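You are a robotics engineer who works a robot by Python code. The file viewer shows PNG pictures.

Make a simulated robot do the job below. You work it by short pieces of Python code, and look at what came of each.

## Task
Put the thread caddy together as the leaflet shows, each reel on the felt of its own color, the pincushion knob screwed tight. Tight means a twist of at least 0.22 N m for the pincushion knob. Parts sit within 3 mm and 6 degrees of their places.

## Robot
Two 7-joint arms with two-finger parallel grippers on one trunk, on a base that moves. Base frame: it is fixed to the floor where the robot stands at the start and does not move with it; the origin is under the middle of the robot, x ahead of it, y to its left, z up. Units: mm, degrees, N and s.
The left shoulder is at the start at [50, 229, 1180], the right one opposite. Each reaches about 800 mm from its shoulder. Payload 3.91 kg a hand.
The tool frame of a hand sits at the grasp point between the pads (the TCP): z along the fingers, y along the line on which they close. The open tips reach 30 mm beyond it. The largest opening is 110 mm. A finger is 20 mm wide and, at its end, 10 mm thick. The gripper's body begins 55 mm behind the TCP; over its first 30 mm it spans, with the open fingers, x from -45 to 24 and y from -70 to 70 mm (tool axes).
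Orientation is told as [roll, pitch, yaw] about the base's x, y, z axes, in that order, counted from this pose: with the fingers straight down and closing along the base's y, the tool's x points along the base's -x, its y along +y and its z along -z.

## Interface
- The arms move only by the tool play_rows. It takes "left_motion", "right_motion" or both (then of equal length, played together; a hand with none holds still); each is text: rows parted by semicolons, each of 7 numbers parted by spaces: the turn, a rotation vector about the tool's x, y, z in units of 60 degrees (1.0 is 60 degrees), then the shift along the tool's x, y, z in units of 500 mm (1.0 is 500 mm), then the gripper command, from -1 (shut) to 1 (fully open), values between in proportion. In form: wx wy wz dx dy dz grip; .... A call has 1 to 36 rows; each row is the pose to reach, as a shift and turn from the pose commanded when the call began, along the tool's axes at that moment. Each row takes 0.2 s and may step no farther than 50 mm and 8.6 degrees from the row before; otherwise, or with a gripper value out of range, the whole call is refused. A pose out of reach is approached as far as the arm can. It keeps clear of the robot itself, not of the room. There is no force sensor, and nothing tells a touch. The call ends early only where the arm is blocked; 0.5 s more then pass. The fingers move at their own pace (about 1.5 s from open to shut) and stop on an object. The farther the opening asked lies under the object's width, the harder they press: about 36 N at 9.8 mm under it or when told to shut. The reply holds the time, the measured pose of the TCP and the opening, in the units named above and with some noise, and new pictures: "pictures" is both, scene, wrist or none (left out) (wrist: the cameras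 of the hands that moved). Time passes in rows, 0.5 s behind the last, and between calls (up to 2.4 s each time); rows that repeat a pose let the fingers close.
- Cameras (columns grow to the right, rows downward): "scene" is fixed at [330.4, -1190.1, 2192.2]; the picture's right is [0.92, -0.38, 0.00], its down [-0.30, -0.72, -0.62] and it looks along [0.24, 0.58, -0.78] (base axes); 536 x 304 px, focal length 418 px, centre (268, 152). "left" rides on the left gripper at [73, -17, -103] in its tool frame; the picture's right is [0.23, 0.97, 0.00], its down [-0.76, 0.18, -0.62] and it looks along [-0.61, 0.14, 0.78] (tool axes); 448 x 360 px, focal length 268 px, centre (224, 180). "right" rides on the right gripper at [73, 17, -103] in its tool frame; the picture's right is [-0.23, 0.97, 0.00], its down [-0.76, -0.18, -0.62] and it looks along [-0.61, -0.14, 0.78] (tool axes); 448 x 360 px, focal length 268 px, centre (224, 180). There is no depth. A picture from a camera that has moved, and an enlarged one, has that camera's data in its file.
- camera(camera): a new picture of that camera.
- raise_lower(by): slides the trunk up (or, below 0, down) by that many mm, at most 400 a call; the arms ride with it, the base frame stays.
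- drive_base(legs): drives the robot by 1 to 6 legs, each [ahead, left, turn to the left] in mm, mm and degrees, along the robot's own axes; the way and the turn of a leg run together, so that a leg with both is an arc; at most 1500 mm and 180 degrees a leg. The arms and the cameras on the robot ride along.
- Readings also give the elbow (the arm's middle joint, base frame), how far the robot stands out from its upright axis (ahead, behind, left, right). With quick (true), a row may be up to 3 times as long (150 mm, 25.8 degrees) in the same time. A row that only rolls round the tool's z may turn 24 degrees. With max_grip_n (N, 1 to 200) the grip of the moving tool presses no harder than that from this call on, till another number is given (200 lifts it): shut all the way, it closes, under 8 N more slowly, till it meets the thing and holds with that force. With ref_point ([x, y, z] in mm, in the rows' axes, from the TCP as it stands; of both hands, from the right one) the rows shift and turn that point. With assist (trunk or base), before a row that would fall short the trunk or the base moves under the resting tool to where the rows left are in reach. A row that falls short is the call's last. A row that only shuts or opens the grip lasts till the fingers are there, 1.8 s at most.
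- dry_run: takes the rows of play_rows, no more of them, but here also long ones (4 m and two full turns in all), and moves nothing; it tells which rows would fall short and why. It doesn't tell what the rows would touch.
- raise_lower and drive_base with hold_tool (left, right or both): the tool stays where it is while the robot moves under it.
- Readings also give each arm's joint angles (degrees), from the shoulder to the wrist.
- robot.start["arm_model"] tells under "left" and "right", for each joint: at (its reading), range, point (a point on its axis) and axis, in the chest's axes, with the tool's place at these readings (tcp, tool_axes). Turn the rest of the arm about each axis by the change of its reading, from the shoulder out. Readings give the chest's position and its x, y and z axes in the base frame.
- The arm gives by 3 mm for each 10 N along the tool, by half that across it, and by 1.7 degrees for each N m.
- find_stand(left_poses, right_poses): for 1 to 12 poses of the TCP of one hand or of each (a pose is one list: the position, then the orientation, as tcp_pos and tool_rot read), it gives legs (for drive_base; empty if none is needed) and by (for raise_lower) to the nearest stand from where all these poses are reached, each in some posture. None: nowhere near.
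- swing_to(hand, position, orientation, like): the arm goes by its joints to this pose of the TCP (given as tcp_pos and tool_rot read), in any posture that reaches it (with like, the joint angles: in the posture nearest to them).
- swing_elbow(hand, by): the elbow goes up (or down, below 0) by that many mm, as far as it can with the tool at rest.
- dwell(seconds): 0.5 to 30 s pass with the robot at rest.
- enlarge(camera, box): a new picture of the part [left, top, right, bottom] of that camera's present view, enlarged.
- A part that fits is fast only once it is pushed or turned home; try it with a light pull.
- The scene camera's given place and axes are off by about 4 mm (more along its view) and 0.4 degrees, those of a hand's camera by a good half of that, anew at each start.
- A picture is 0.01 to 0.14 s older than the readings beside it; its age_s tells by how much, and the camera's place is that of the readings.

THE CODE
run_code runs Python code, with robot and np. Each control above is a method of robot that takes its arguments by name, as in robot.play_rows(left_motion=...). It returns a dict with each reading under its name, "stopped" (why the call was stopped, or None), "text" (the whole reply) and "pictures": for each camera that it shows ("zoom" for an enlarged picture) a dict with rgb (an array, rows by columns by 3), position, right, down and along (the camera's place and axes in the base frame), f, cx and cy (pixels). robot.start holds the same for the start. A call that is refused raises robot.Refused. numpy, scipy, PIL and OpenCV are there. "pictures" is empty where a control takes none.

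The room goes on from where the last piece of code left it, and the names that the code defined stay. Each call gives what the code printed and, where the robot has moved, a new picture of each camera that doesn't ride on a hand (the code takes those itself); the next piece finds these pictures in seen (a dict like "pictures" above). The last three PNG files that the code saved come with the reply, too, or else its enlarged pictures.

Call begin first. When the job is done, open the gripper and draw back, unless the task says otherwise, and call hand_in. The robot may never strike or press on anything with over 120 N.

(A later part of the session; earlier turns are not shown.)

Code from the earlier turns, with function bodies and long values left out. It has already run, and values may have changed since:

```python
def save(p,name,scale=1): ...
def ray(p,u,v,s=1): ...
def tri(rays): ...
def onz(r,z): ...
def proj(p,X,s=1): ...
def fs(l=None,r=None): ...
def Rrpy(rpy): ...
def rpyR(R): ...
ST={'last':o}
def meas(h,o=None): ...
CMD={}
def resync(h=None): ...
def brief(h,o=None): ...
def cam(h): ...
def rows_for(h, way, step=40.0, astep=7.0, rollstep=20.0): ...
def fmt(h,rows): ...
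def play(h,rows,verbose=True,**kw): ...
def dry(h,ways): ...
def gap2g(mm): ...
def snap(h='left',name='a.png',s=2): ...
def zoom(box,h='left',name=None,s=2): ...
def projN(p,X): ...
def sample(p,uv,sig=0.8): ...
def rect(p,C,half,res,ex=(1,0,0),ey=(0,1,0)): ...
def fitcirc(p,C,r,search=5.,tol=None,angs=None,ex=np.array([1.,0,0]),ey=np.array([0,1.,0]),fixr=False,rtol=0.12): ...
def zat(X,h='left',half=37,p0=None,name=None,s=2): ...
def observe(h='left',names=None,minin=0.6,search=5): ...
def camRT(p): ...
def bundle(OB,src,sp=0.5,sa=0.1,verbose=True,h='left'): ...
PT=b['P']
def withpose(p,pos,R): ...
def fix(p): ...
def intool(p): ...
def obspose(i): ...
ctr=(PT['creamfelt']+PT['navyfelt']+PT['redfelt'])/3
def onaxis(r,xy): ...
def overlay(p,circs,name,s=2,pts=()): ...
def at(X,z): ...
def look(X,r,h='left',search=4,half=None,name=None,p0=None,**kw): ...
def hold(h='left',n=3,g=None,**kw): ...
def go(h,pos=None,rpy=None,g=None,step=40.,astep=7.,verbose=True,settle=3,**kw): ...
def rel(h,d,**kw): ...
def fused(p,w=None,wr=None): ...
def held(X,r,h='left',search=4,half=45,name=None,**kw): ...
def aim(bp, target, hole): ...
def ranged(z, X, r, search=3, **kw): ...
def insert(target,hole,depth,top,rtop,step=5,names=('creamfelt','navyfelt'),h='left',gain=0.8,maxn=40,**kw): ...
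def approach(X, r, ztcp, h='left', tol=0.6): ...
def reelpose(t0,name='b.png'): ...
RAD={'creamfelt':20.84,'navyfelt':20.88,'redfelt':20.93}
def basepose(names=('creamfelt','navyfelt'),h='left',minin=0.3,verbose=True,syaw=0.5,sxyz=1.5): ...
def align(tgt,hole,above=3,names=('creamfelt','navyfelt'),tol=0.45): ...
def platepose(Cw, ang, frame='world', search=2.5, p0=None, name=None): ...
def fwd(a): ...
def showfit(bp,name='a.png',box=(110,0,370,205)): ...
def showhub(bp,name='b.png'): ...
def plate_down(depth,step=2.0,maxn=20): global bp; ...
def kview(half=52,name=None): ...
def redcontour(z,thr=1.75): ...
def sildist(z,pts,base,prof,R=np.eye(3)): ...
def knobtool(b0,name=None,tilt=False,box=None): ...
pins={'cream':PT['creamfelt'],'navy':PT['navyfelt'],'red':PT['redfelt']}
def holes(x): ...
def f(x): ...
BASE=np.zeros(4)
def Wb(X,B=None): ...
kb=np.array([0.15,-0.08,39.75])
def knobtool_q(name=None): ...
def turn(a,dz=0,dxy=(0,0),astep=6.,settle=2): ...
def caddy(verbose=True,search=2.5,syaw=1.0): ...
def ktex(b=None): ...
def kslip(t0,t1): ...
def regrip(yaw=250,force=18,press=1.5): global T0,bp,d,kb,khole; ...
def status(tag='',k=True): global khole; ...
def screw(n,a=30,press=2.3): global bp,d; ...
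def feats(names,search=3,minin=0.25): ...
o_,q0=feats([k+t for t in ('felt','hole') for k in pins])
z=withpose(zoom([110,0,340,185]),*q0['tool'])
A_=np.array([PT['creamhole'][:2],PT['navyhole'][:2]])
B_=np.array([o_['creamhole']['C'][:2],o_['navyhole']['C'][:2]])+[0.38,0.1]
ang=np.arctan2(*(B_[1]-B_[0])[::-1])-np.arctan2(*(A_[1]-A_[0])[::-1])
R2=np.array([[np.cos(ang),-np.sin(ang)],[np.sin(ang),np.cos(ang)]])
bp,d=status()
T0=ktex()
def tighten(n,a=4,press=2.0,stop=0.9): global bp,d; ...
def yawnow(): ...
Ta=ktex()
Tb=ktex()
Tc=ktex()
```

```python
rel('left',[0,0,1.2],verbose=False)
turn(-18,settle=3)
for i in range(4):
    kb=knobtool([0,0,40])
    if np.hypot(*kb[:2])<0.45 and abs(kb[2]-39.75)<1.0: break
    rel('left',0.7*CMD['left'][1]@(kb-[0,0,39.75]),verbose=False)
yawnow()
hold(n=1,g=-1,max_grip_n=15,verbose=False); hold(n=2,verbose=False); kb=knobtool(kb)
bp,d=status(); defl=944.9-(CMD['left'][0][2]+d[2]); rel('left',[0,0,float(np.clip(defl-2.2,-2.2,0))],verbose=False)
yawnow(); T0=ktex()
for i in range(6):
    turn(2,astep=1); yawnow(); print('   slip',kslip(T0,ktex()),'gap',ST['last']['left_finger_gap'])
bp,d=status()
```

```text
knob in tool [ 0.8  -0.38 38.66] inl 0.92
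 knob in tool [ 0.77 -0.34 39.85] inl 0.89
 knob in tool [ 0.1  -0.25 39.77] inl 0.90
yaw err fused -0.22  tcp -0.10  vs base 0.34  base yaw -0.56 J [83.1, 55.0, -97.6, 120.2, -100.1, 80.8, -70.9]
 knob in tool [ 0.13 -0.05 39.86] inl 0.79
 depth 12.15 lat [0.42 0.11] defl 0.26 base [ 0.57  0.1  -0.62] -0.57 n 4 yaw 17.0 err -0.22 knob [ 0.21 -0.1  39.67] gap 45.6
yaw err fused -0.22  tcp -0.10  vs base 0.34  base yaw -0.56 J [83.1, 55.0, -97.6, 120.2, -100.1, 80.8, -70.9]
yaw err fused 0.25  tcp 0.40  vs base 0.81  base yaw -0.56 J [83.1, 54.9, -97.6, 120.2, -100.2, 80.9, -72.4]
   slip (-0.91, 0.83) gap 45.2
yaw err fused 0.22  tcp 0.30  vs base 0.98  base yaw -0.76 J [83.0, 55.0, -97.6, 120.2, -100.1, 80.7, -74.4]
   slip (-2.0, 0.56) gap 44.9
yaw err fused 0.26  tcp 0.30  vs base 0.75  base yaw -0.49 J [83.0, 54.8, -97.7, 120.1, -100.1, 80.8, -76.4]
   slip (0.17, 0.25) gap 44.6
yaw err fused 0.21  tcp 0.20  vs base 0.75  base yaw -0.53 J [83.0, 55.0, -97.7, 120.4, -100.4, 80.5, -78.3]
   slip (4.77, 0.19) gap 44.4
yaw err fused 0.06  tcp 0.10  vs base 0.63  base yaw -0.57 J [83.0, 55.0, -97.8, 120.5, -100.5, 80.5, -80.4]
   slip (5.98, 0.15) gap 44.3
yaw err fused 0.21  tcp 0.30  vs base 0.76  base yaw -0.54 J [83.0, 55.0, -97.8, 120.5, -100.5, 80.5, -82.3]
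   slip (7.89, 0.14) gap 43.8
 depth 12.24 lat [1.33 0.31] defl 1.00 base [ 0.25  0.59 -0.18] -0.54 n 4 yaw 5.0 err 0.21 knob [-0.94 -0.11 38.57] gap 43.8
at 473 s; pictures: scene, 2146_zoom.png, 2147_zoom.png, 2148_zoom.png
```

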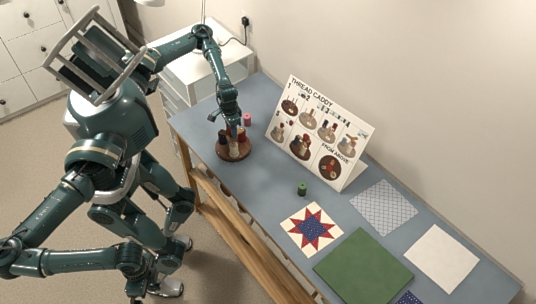

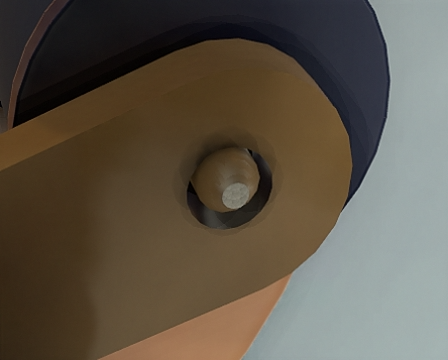

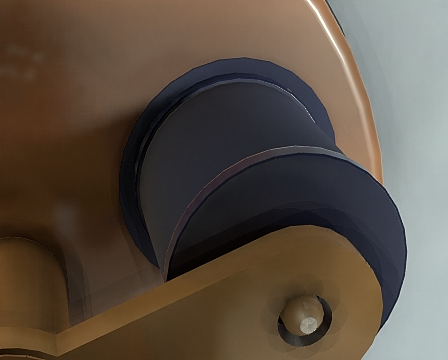

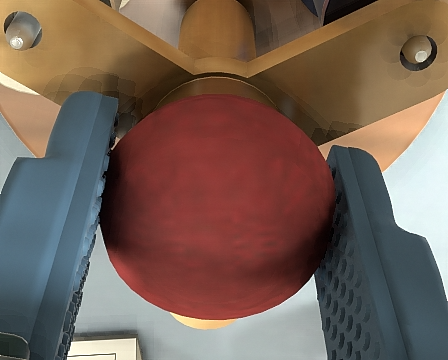

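```python
hold(n=4,g=gap2g(62),verbose=False); yawnow()
for i in range(5):
    kb=knobtool([0,0,39.5])
    if np.hypot(*kb[:2])<0.5 and abs(kb[2]-39.75)<1.0: break
    rel('left',0.7*CMD['left'][1]@(kb-[0,0,39.75]),verbose=False)
yawnow()
hold(n=1,g=-1,max_grip_n=20,verbose=False); hold(n=2,verbose=False); kb=knobtool(kb)
bp,d=status(); defl=944.9-(CMD['left'][0][2]+d[2]); rel('left',[0,0,float(np.clip(defl-2.5,-2.5,0))],verbose=False)
def lag():
    bp=caddy(verbose=False); yc=rpyR(CMD['left'][1])[2]; e=(rpyR(bp['tR'])[2]-yc+180)%360-180
    return e,e-bp['yaw'],bp['yaw']
l0=lag(); print('start',np.array(l0)); T0=ktex(knobtool_q())
for i in range(8):
    turn(2,astep=1); l=lag(); k_=knobtool_q(); sl=kslip(T0,ktex(k_))
    print(i,'lag',np.array(l)-l0,'slip',sl,'gap',ST['last']['left_finger_gap'],k_)
    if l[1]-l0[1]>0.8 and i>=2 or abs(l[2]-l0[2])>1.0: break
save(snap(name=None),'a.png',2)
```

```text
yaw err fused 0.18  tcp 0.20  vs base 0.74  base yaw -0.56 J [83.0, 55.0, -97.8, 120.5, -100.5, 80.5, -82.3]
 knob in tool [-0.92 -0.14 38.58] inl 0.97
 knob in tool [-0.91 -0.17 38.55] inl 0.98
 knob in tool [ 0.47 -0.57 39.64] inl 0.96
 knob in tool [ 0.04  0.34 39.65] inl 0.98
yaw err fused 0.19  tcp 0.20  vs base 0.76  base yaw -0.57 J [83.2, 55.0, -97.7, 120.3, -100.3, 80.6, -82.4]
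 knob in tool [-0.59 -0.12 39.63] inl 0.84
 depth 12.07 lat [1.05 0.28] defl 0.43 base [-0.11  0.43 -0.03] -0.51 n 4 yaw 5.0 err 0.24 knob [-0.51 -0.16 39.56] gap 43.6
start [ 0.25  0.75 -0.5 ]
0 lag [ 0.29  0.34 -0.06] slip (-1.12, 0.9) gap 43.5 [-0.86 -0.1  39.31]
1 lag [ 0.59  0.72 -0.13] slip (-1.78, 0.81) gap 43.6 [-0.83 -0.1  39.14]
2 lag [ 0.55  0.6  -0.05] slip (-1.92, 0.73) gap 43.6 [-0.88 -0.08 39.21]
3 lag [ 0.51  0.64 -0.13] slip (-2.27, 0.65) gap 43.6 [-0.75 -0.1  39.05]
4 lag [ 0.67  0.81 -0.15] slip (-2.62, 0.6) gap 43.6 [-0.66 -0.11 38.94]
at 485 s; pictures: scene, a.png
```

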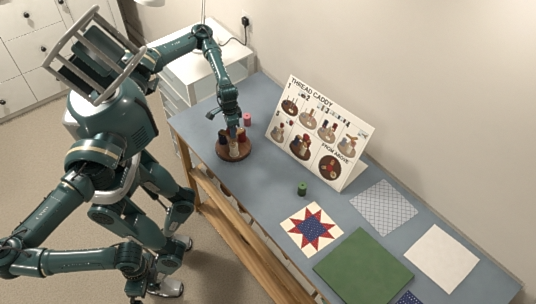

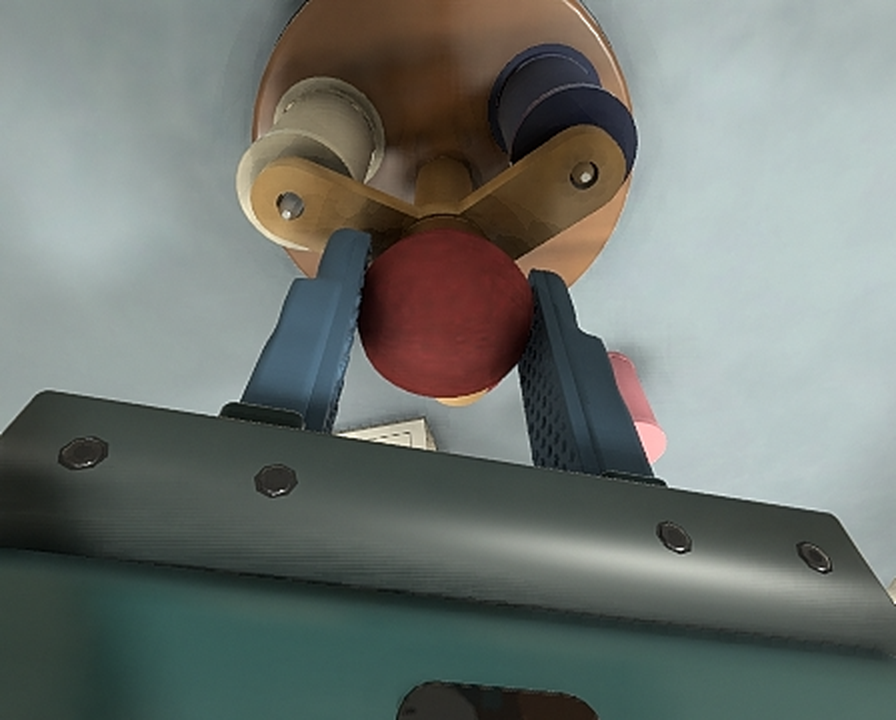

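```python
l1=lag()
hold(n=4,g=gap2g(64),verbose=False); l2=lag(); print('spring-back',np.array(l1)-l2,'-> N m',(l1[1]-l2[1])/1.7)
kk=knobtool([0,0,39]); bp=caddy(); print('knob base vs post top',aim(bp,PT['post'],kk+[0,0,0.7]))
rel('left',[0,0,45],step=10,settle=0); rel('left',[0,0,30],step=20,g=1.0)
go('left',[605,-82,1000],[0,0,16.8])
o_,q0=feats([k+t for t in ('felt','hole') for k in pins],minin=0.35)
zf=zoom([120,0,330,180],name='a.png',s=2.5)
zs=zoom([205,110,265,175],'scene','b.png')
```

```text
spring-back [0.95 0.92 0.03] -> N m 0.5424028218439497
 knob in tool [ 0.78  1.33 37.33] inl 0.96
 caddy [-0.3   0.39 -0.38 -0.68] [('creamhole', 0.67), ('creamfelt', 0.63), ('navyhole', 0.86), ('navyfelt', 0.6)] res 7.6
knob base vs post top [ 0.27  0.33 12.23]
left pos [626.8, -75.8, 976.2] rot [0.0, 0.0, -4.9] gap 63.8 J [87.5, 55.8, -94.2, 121.8, -94.6, 85.5, -92.9] stop None
  err [-0.56  1.43  1.06] [0.  0.  0.1]
left pos [625.7, -76.6, 1007.0] rot [0.0, -0.1, -4.9] gap 109.9 J [90.5, 56.0, -91.5, 122.4, -90.5, 89.0, -92.7] stop None
  err [-1.66  0.63  1.86] [-0.01 -0.1   0.1 ]
left pos [603.0, -82.5, 1000.4] rot [0.1, -0.2, 16.8] gap 109.9 J [89.2, 54.8, -91.2, 125.9, -91.7, 88.9, -66.2] stop None
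  err [-2.  -0.5  0.4] [ 0.15 -0.16  0.  ]
creamfelt [-1.02 -0.    0.  ] r 20.87 inl 0.62  turn -1.21
navyfelt [-0.71  0.1   0.  ] r 20.89 inl 0.64  turn 0.50
redfelt [-2.42 -2.54  0.  ] r 20.94 inl 0.41  turn -2.26
creamhole [-0.82  0.4   0.  ] r 3.84 inl 0.80  turn -1.08
navyhole [-0.05  0.63  0.  ] r 3.85 inl 0.99  turn -0.51
redhole [-0.29 -0.15  0.  ] r 3.85 inl 0.51  turn -0.09
at 490 s; pictures: scene, a.png, b.png
```

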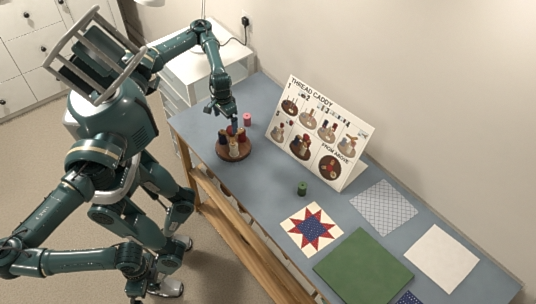

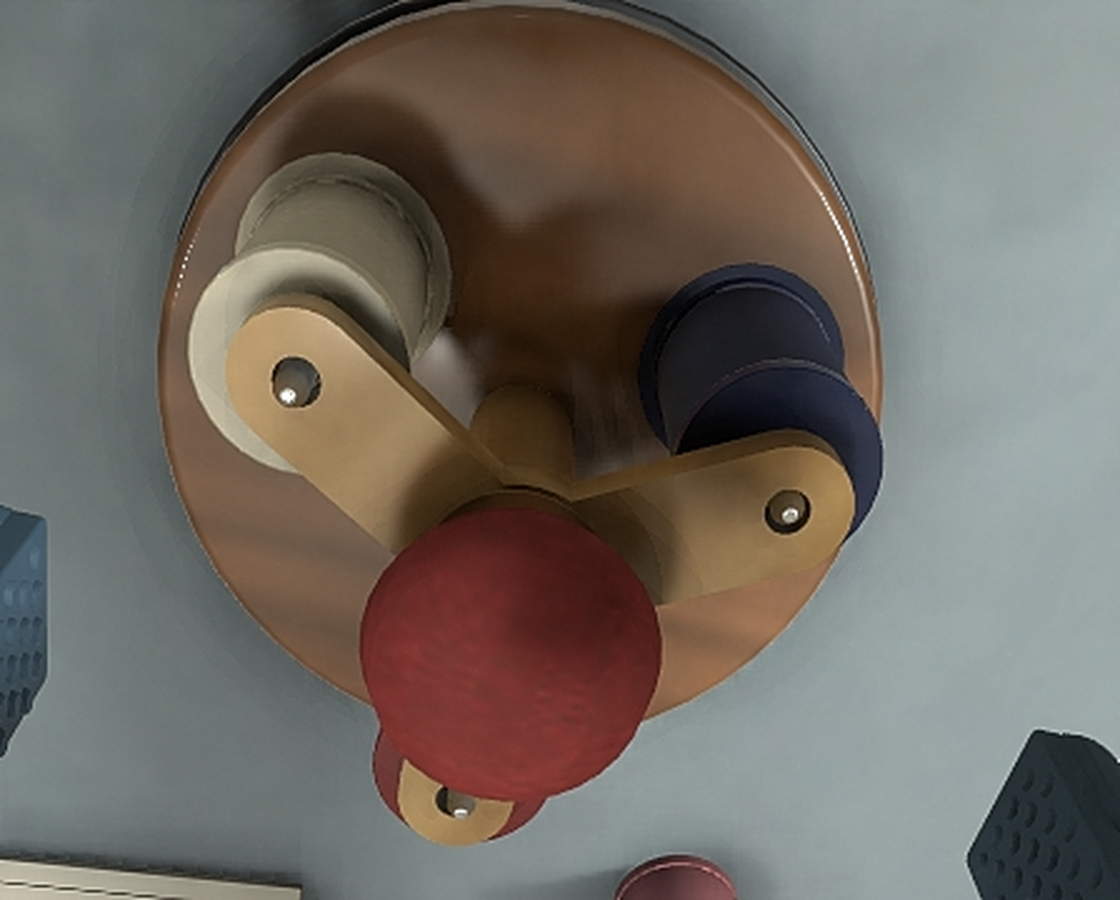

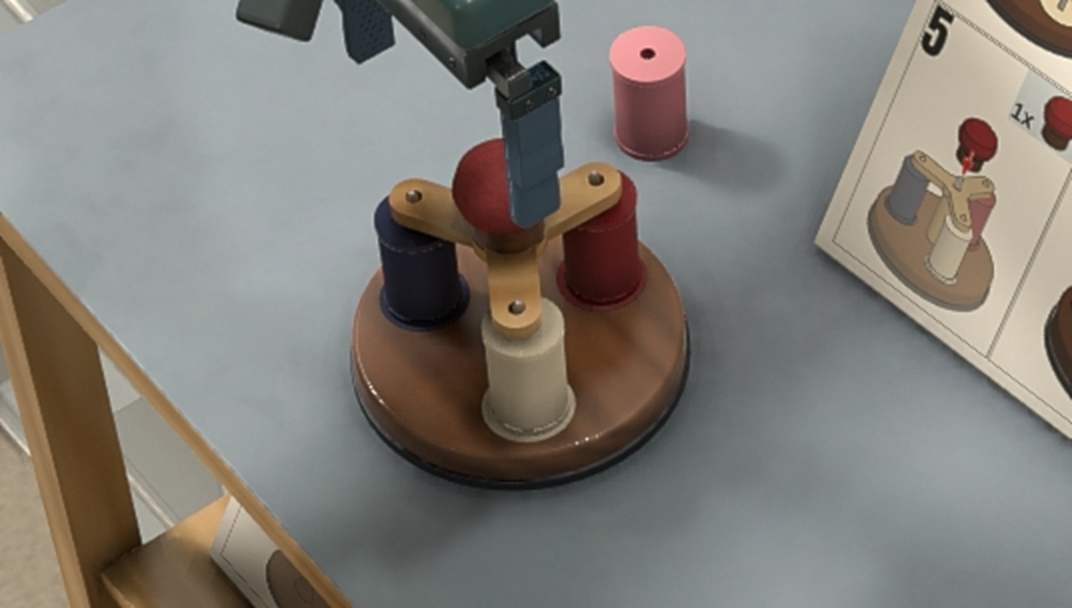

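```python
go('left',[600,-30,1110],[0,0,10])
robot.dwell(seconds=2)
zs=zoom([205,110,265,175],'scene','a.png')
zs2=zoom([190,80,320,220],'scene','b.png')
v=snap(name='c.png')
for n,X in (('pink',PT['pink']),):
    c,z=look(X,3.77); print(n,c['C']-X if c else None)
```

```text
left pos [600.2, -28.3, 1110.9] rot [-0.3, -0.1, 10.1] gap 109.9 J [104.9, 64.8, -85.5, 128.6, -73.7, 99.7, -78.6] stop None
  err [0.2 1.7 0.9] [-0.28 -0.15  0.1 ]
pink [1.16 0.44 0.  ]
at 494 s; pictures: scene, a.png, b.png, c.png
```

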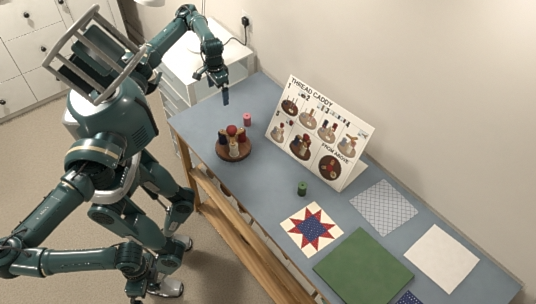

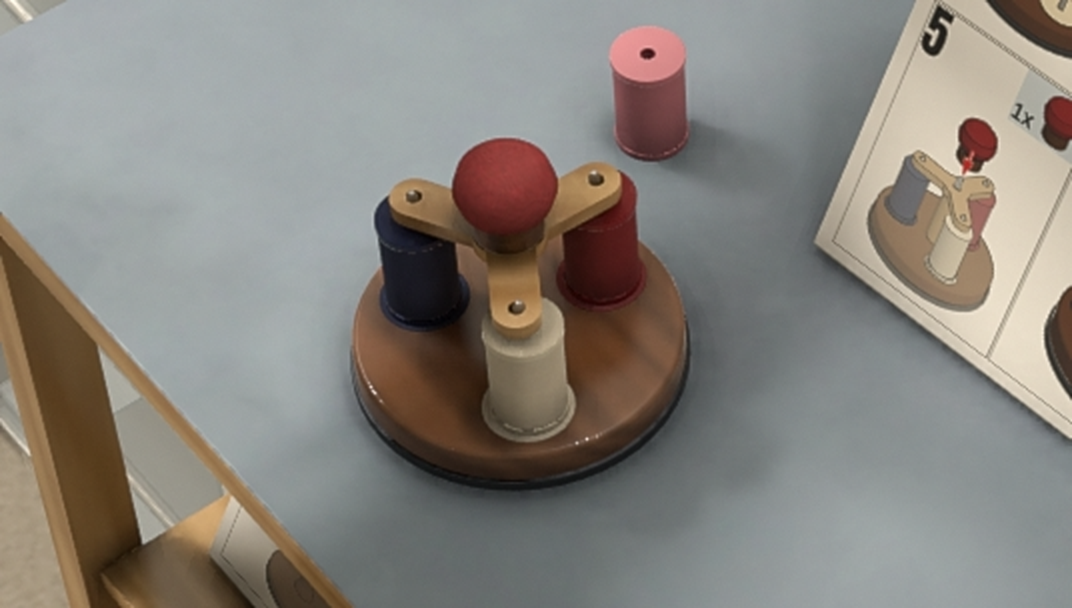

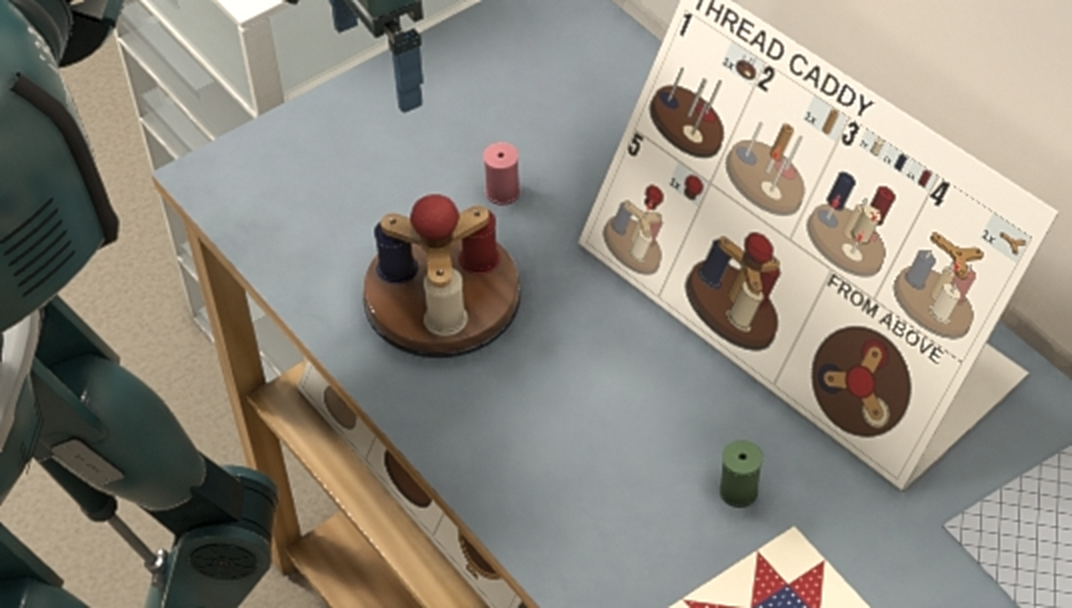

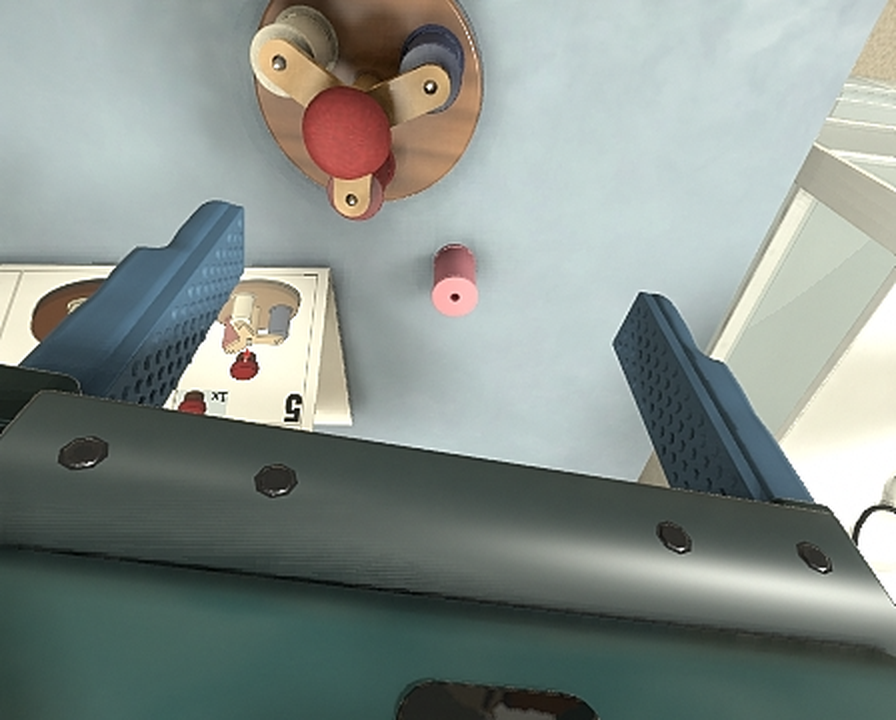

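Request:
hand_in()

```text
Handed in.
```

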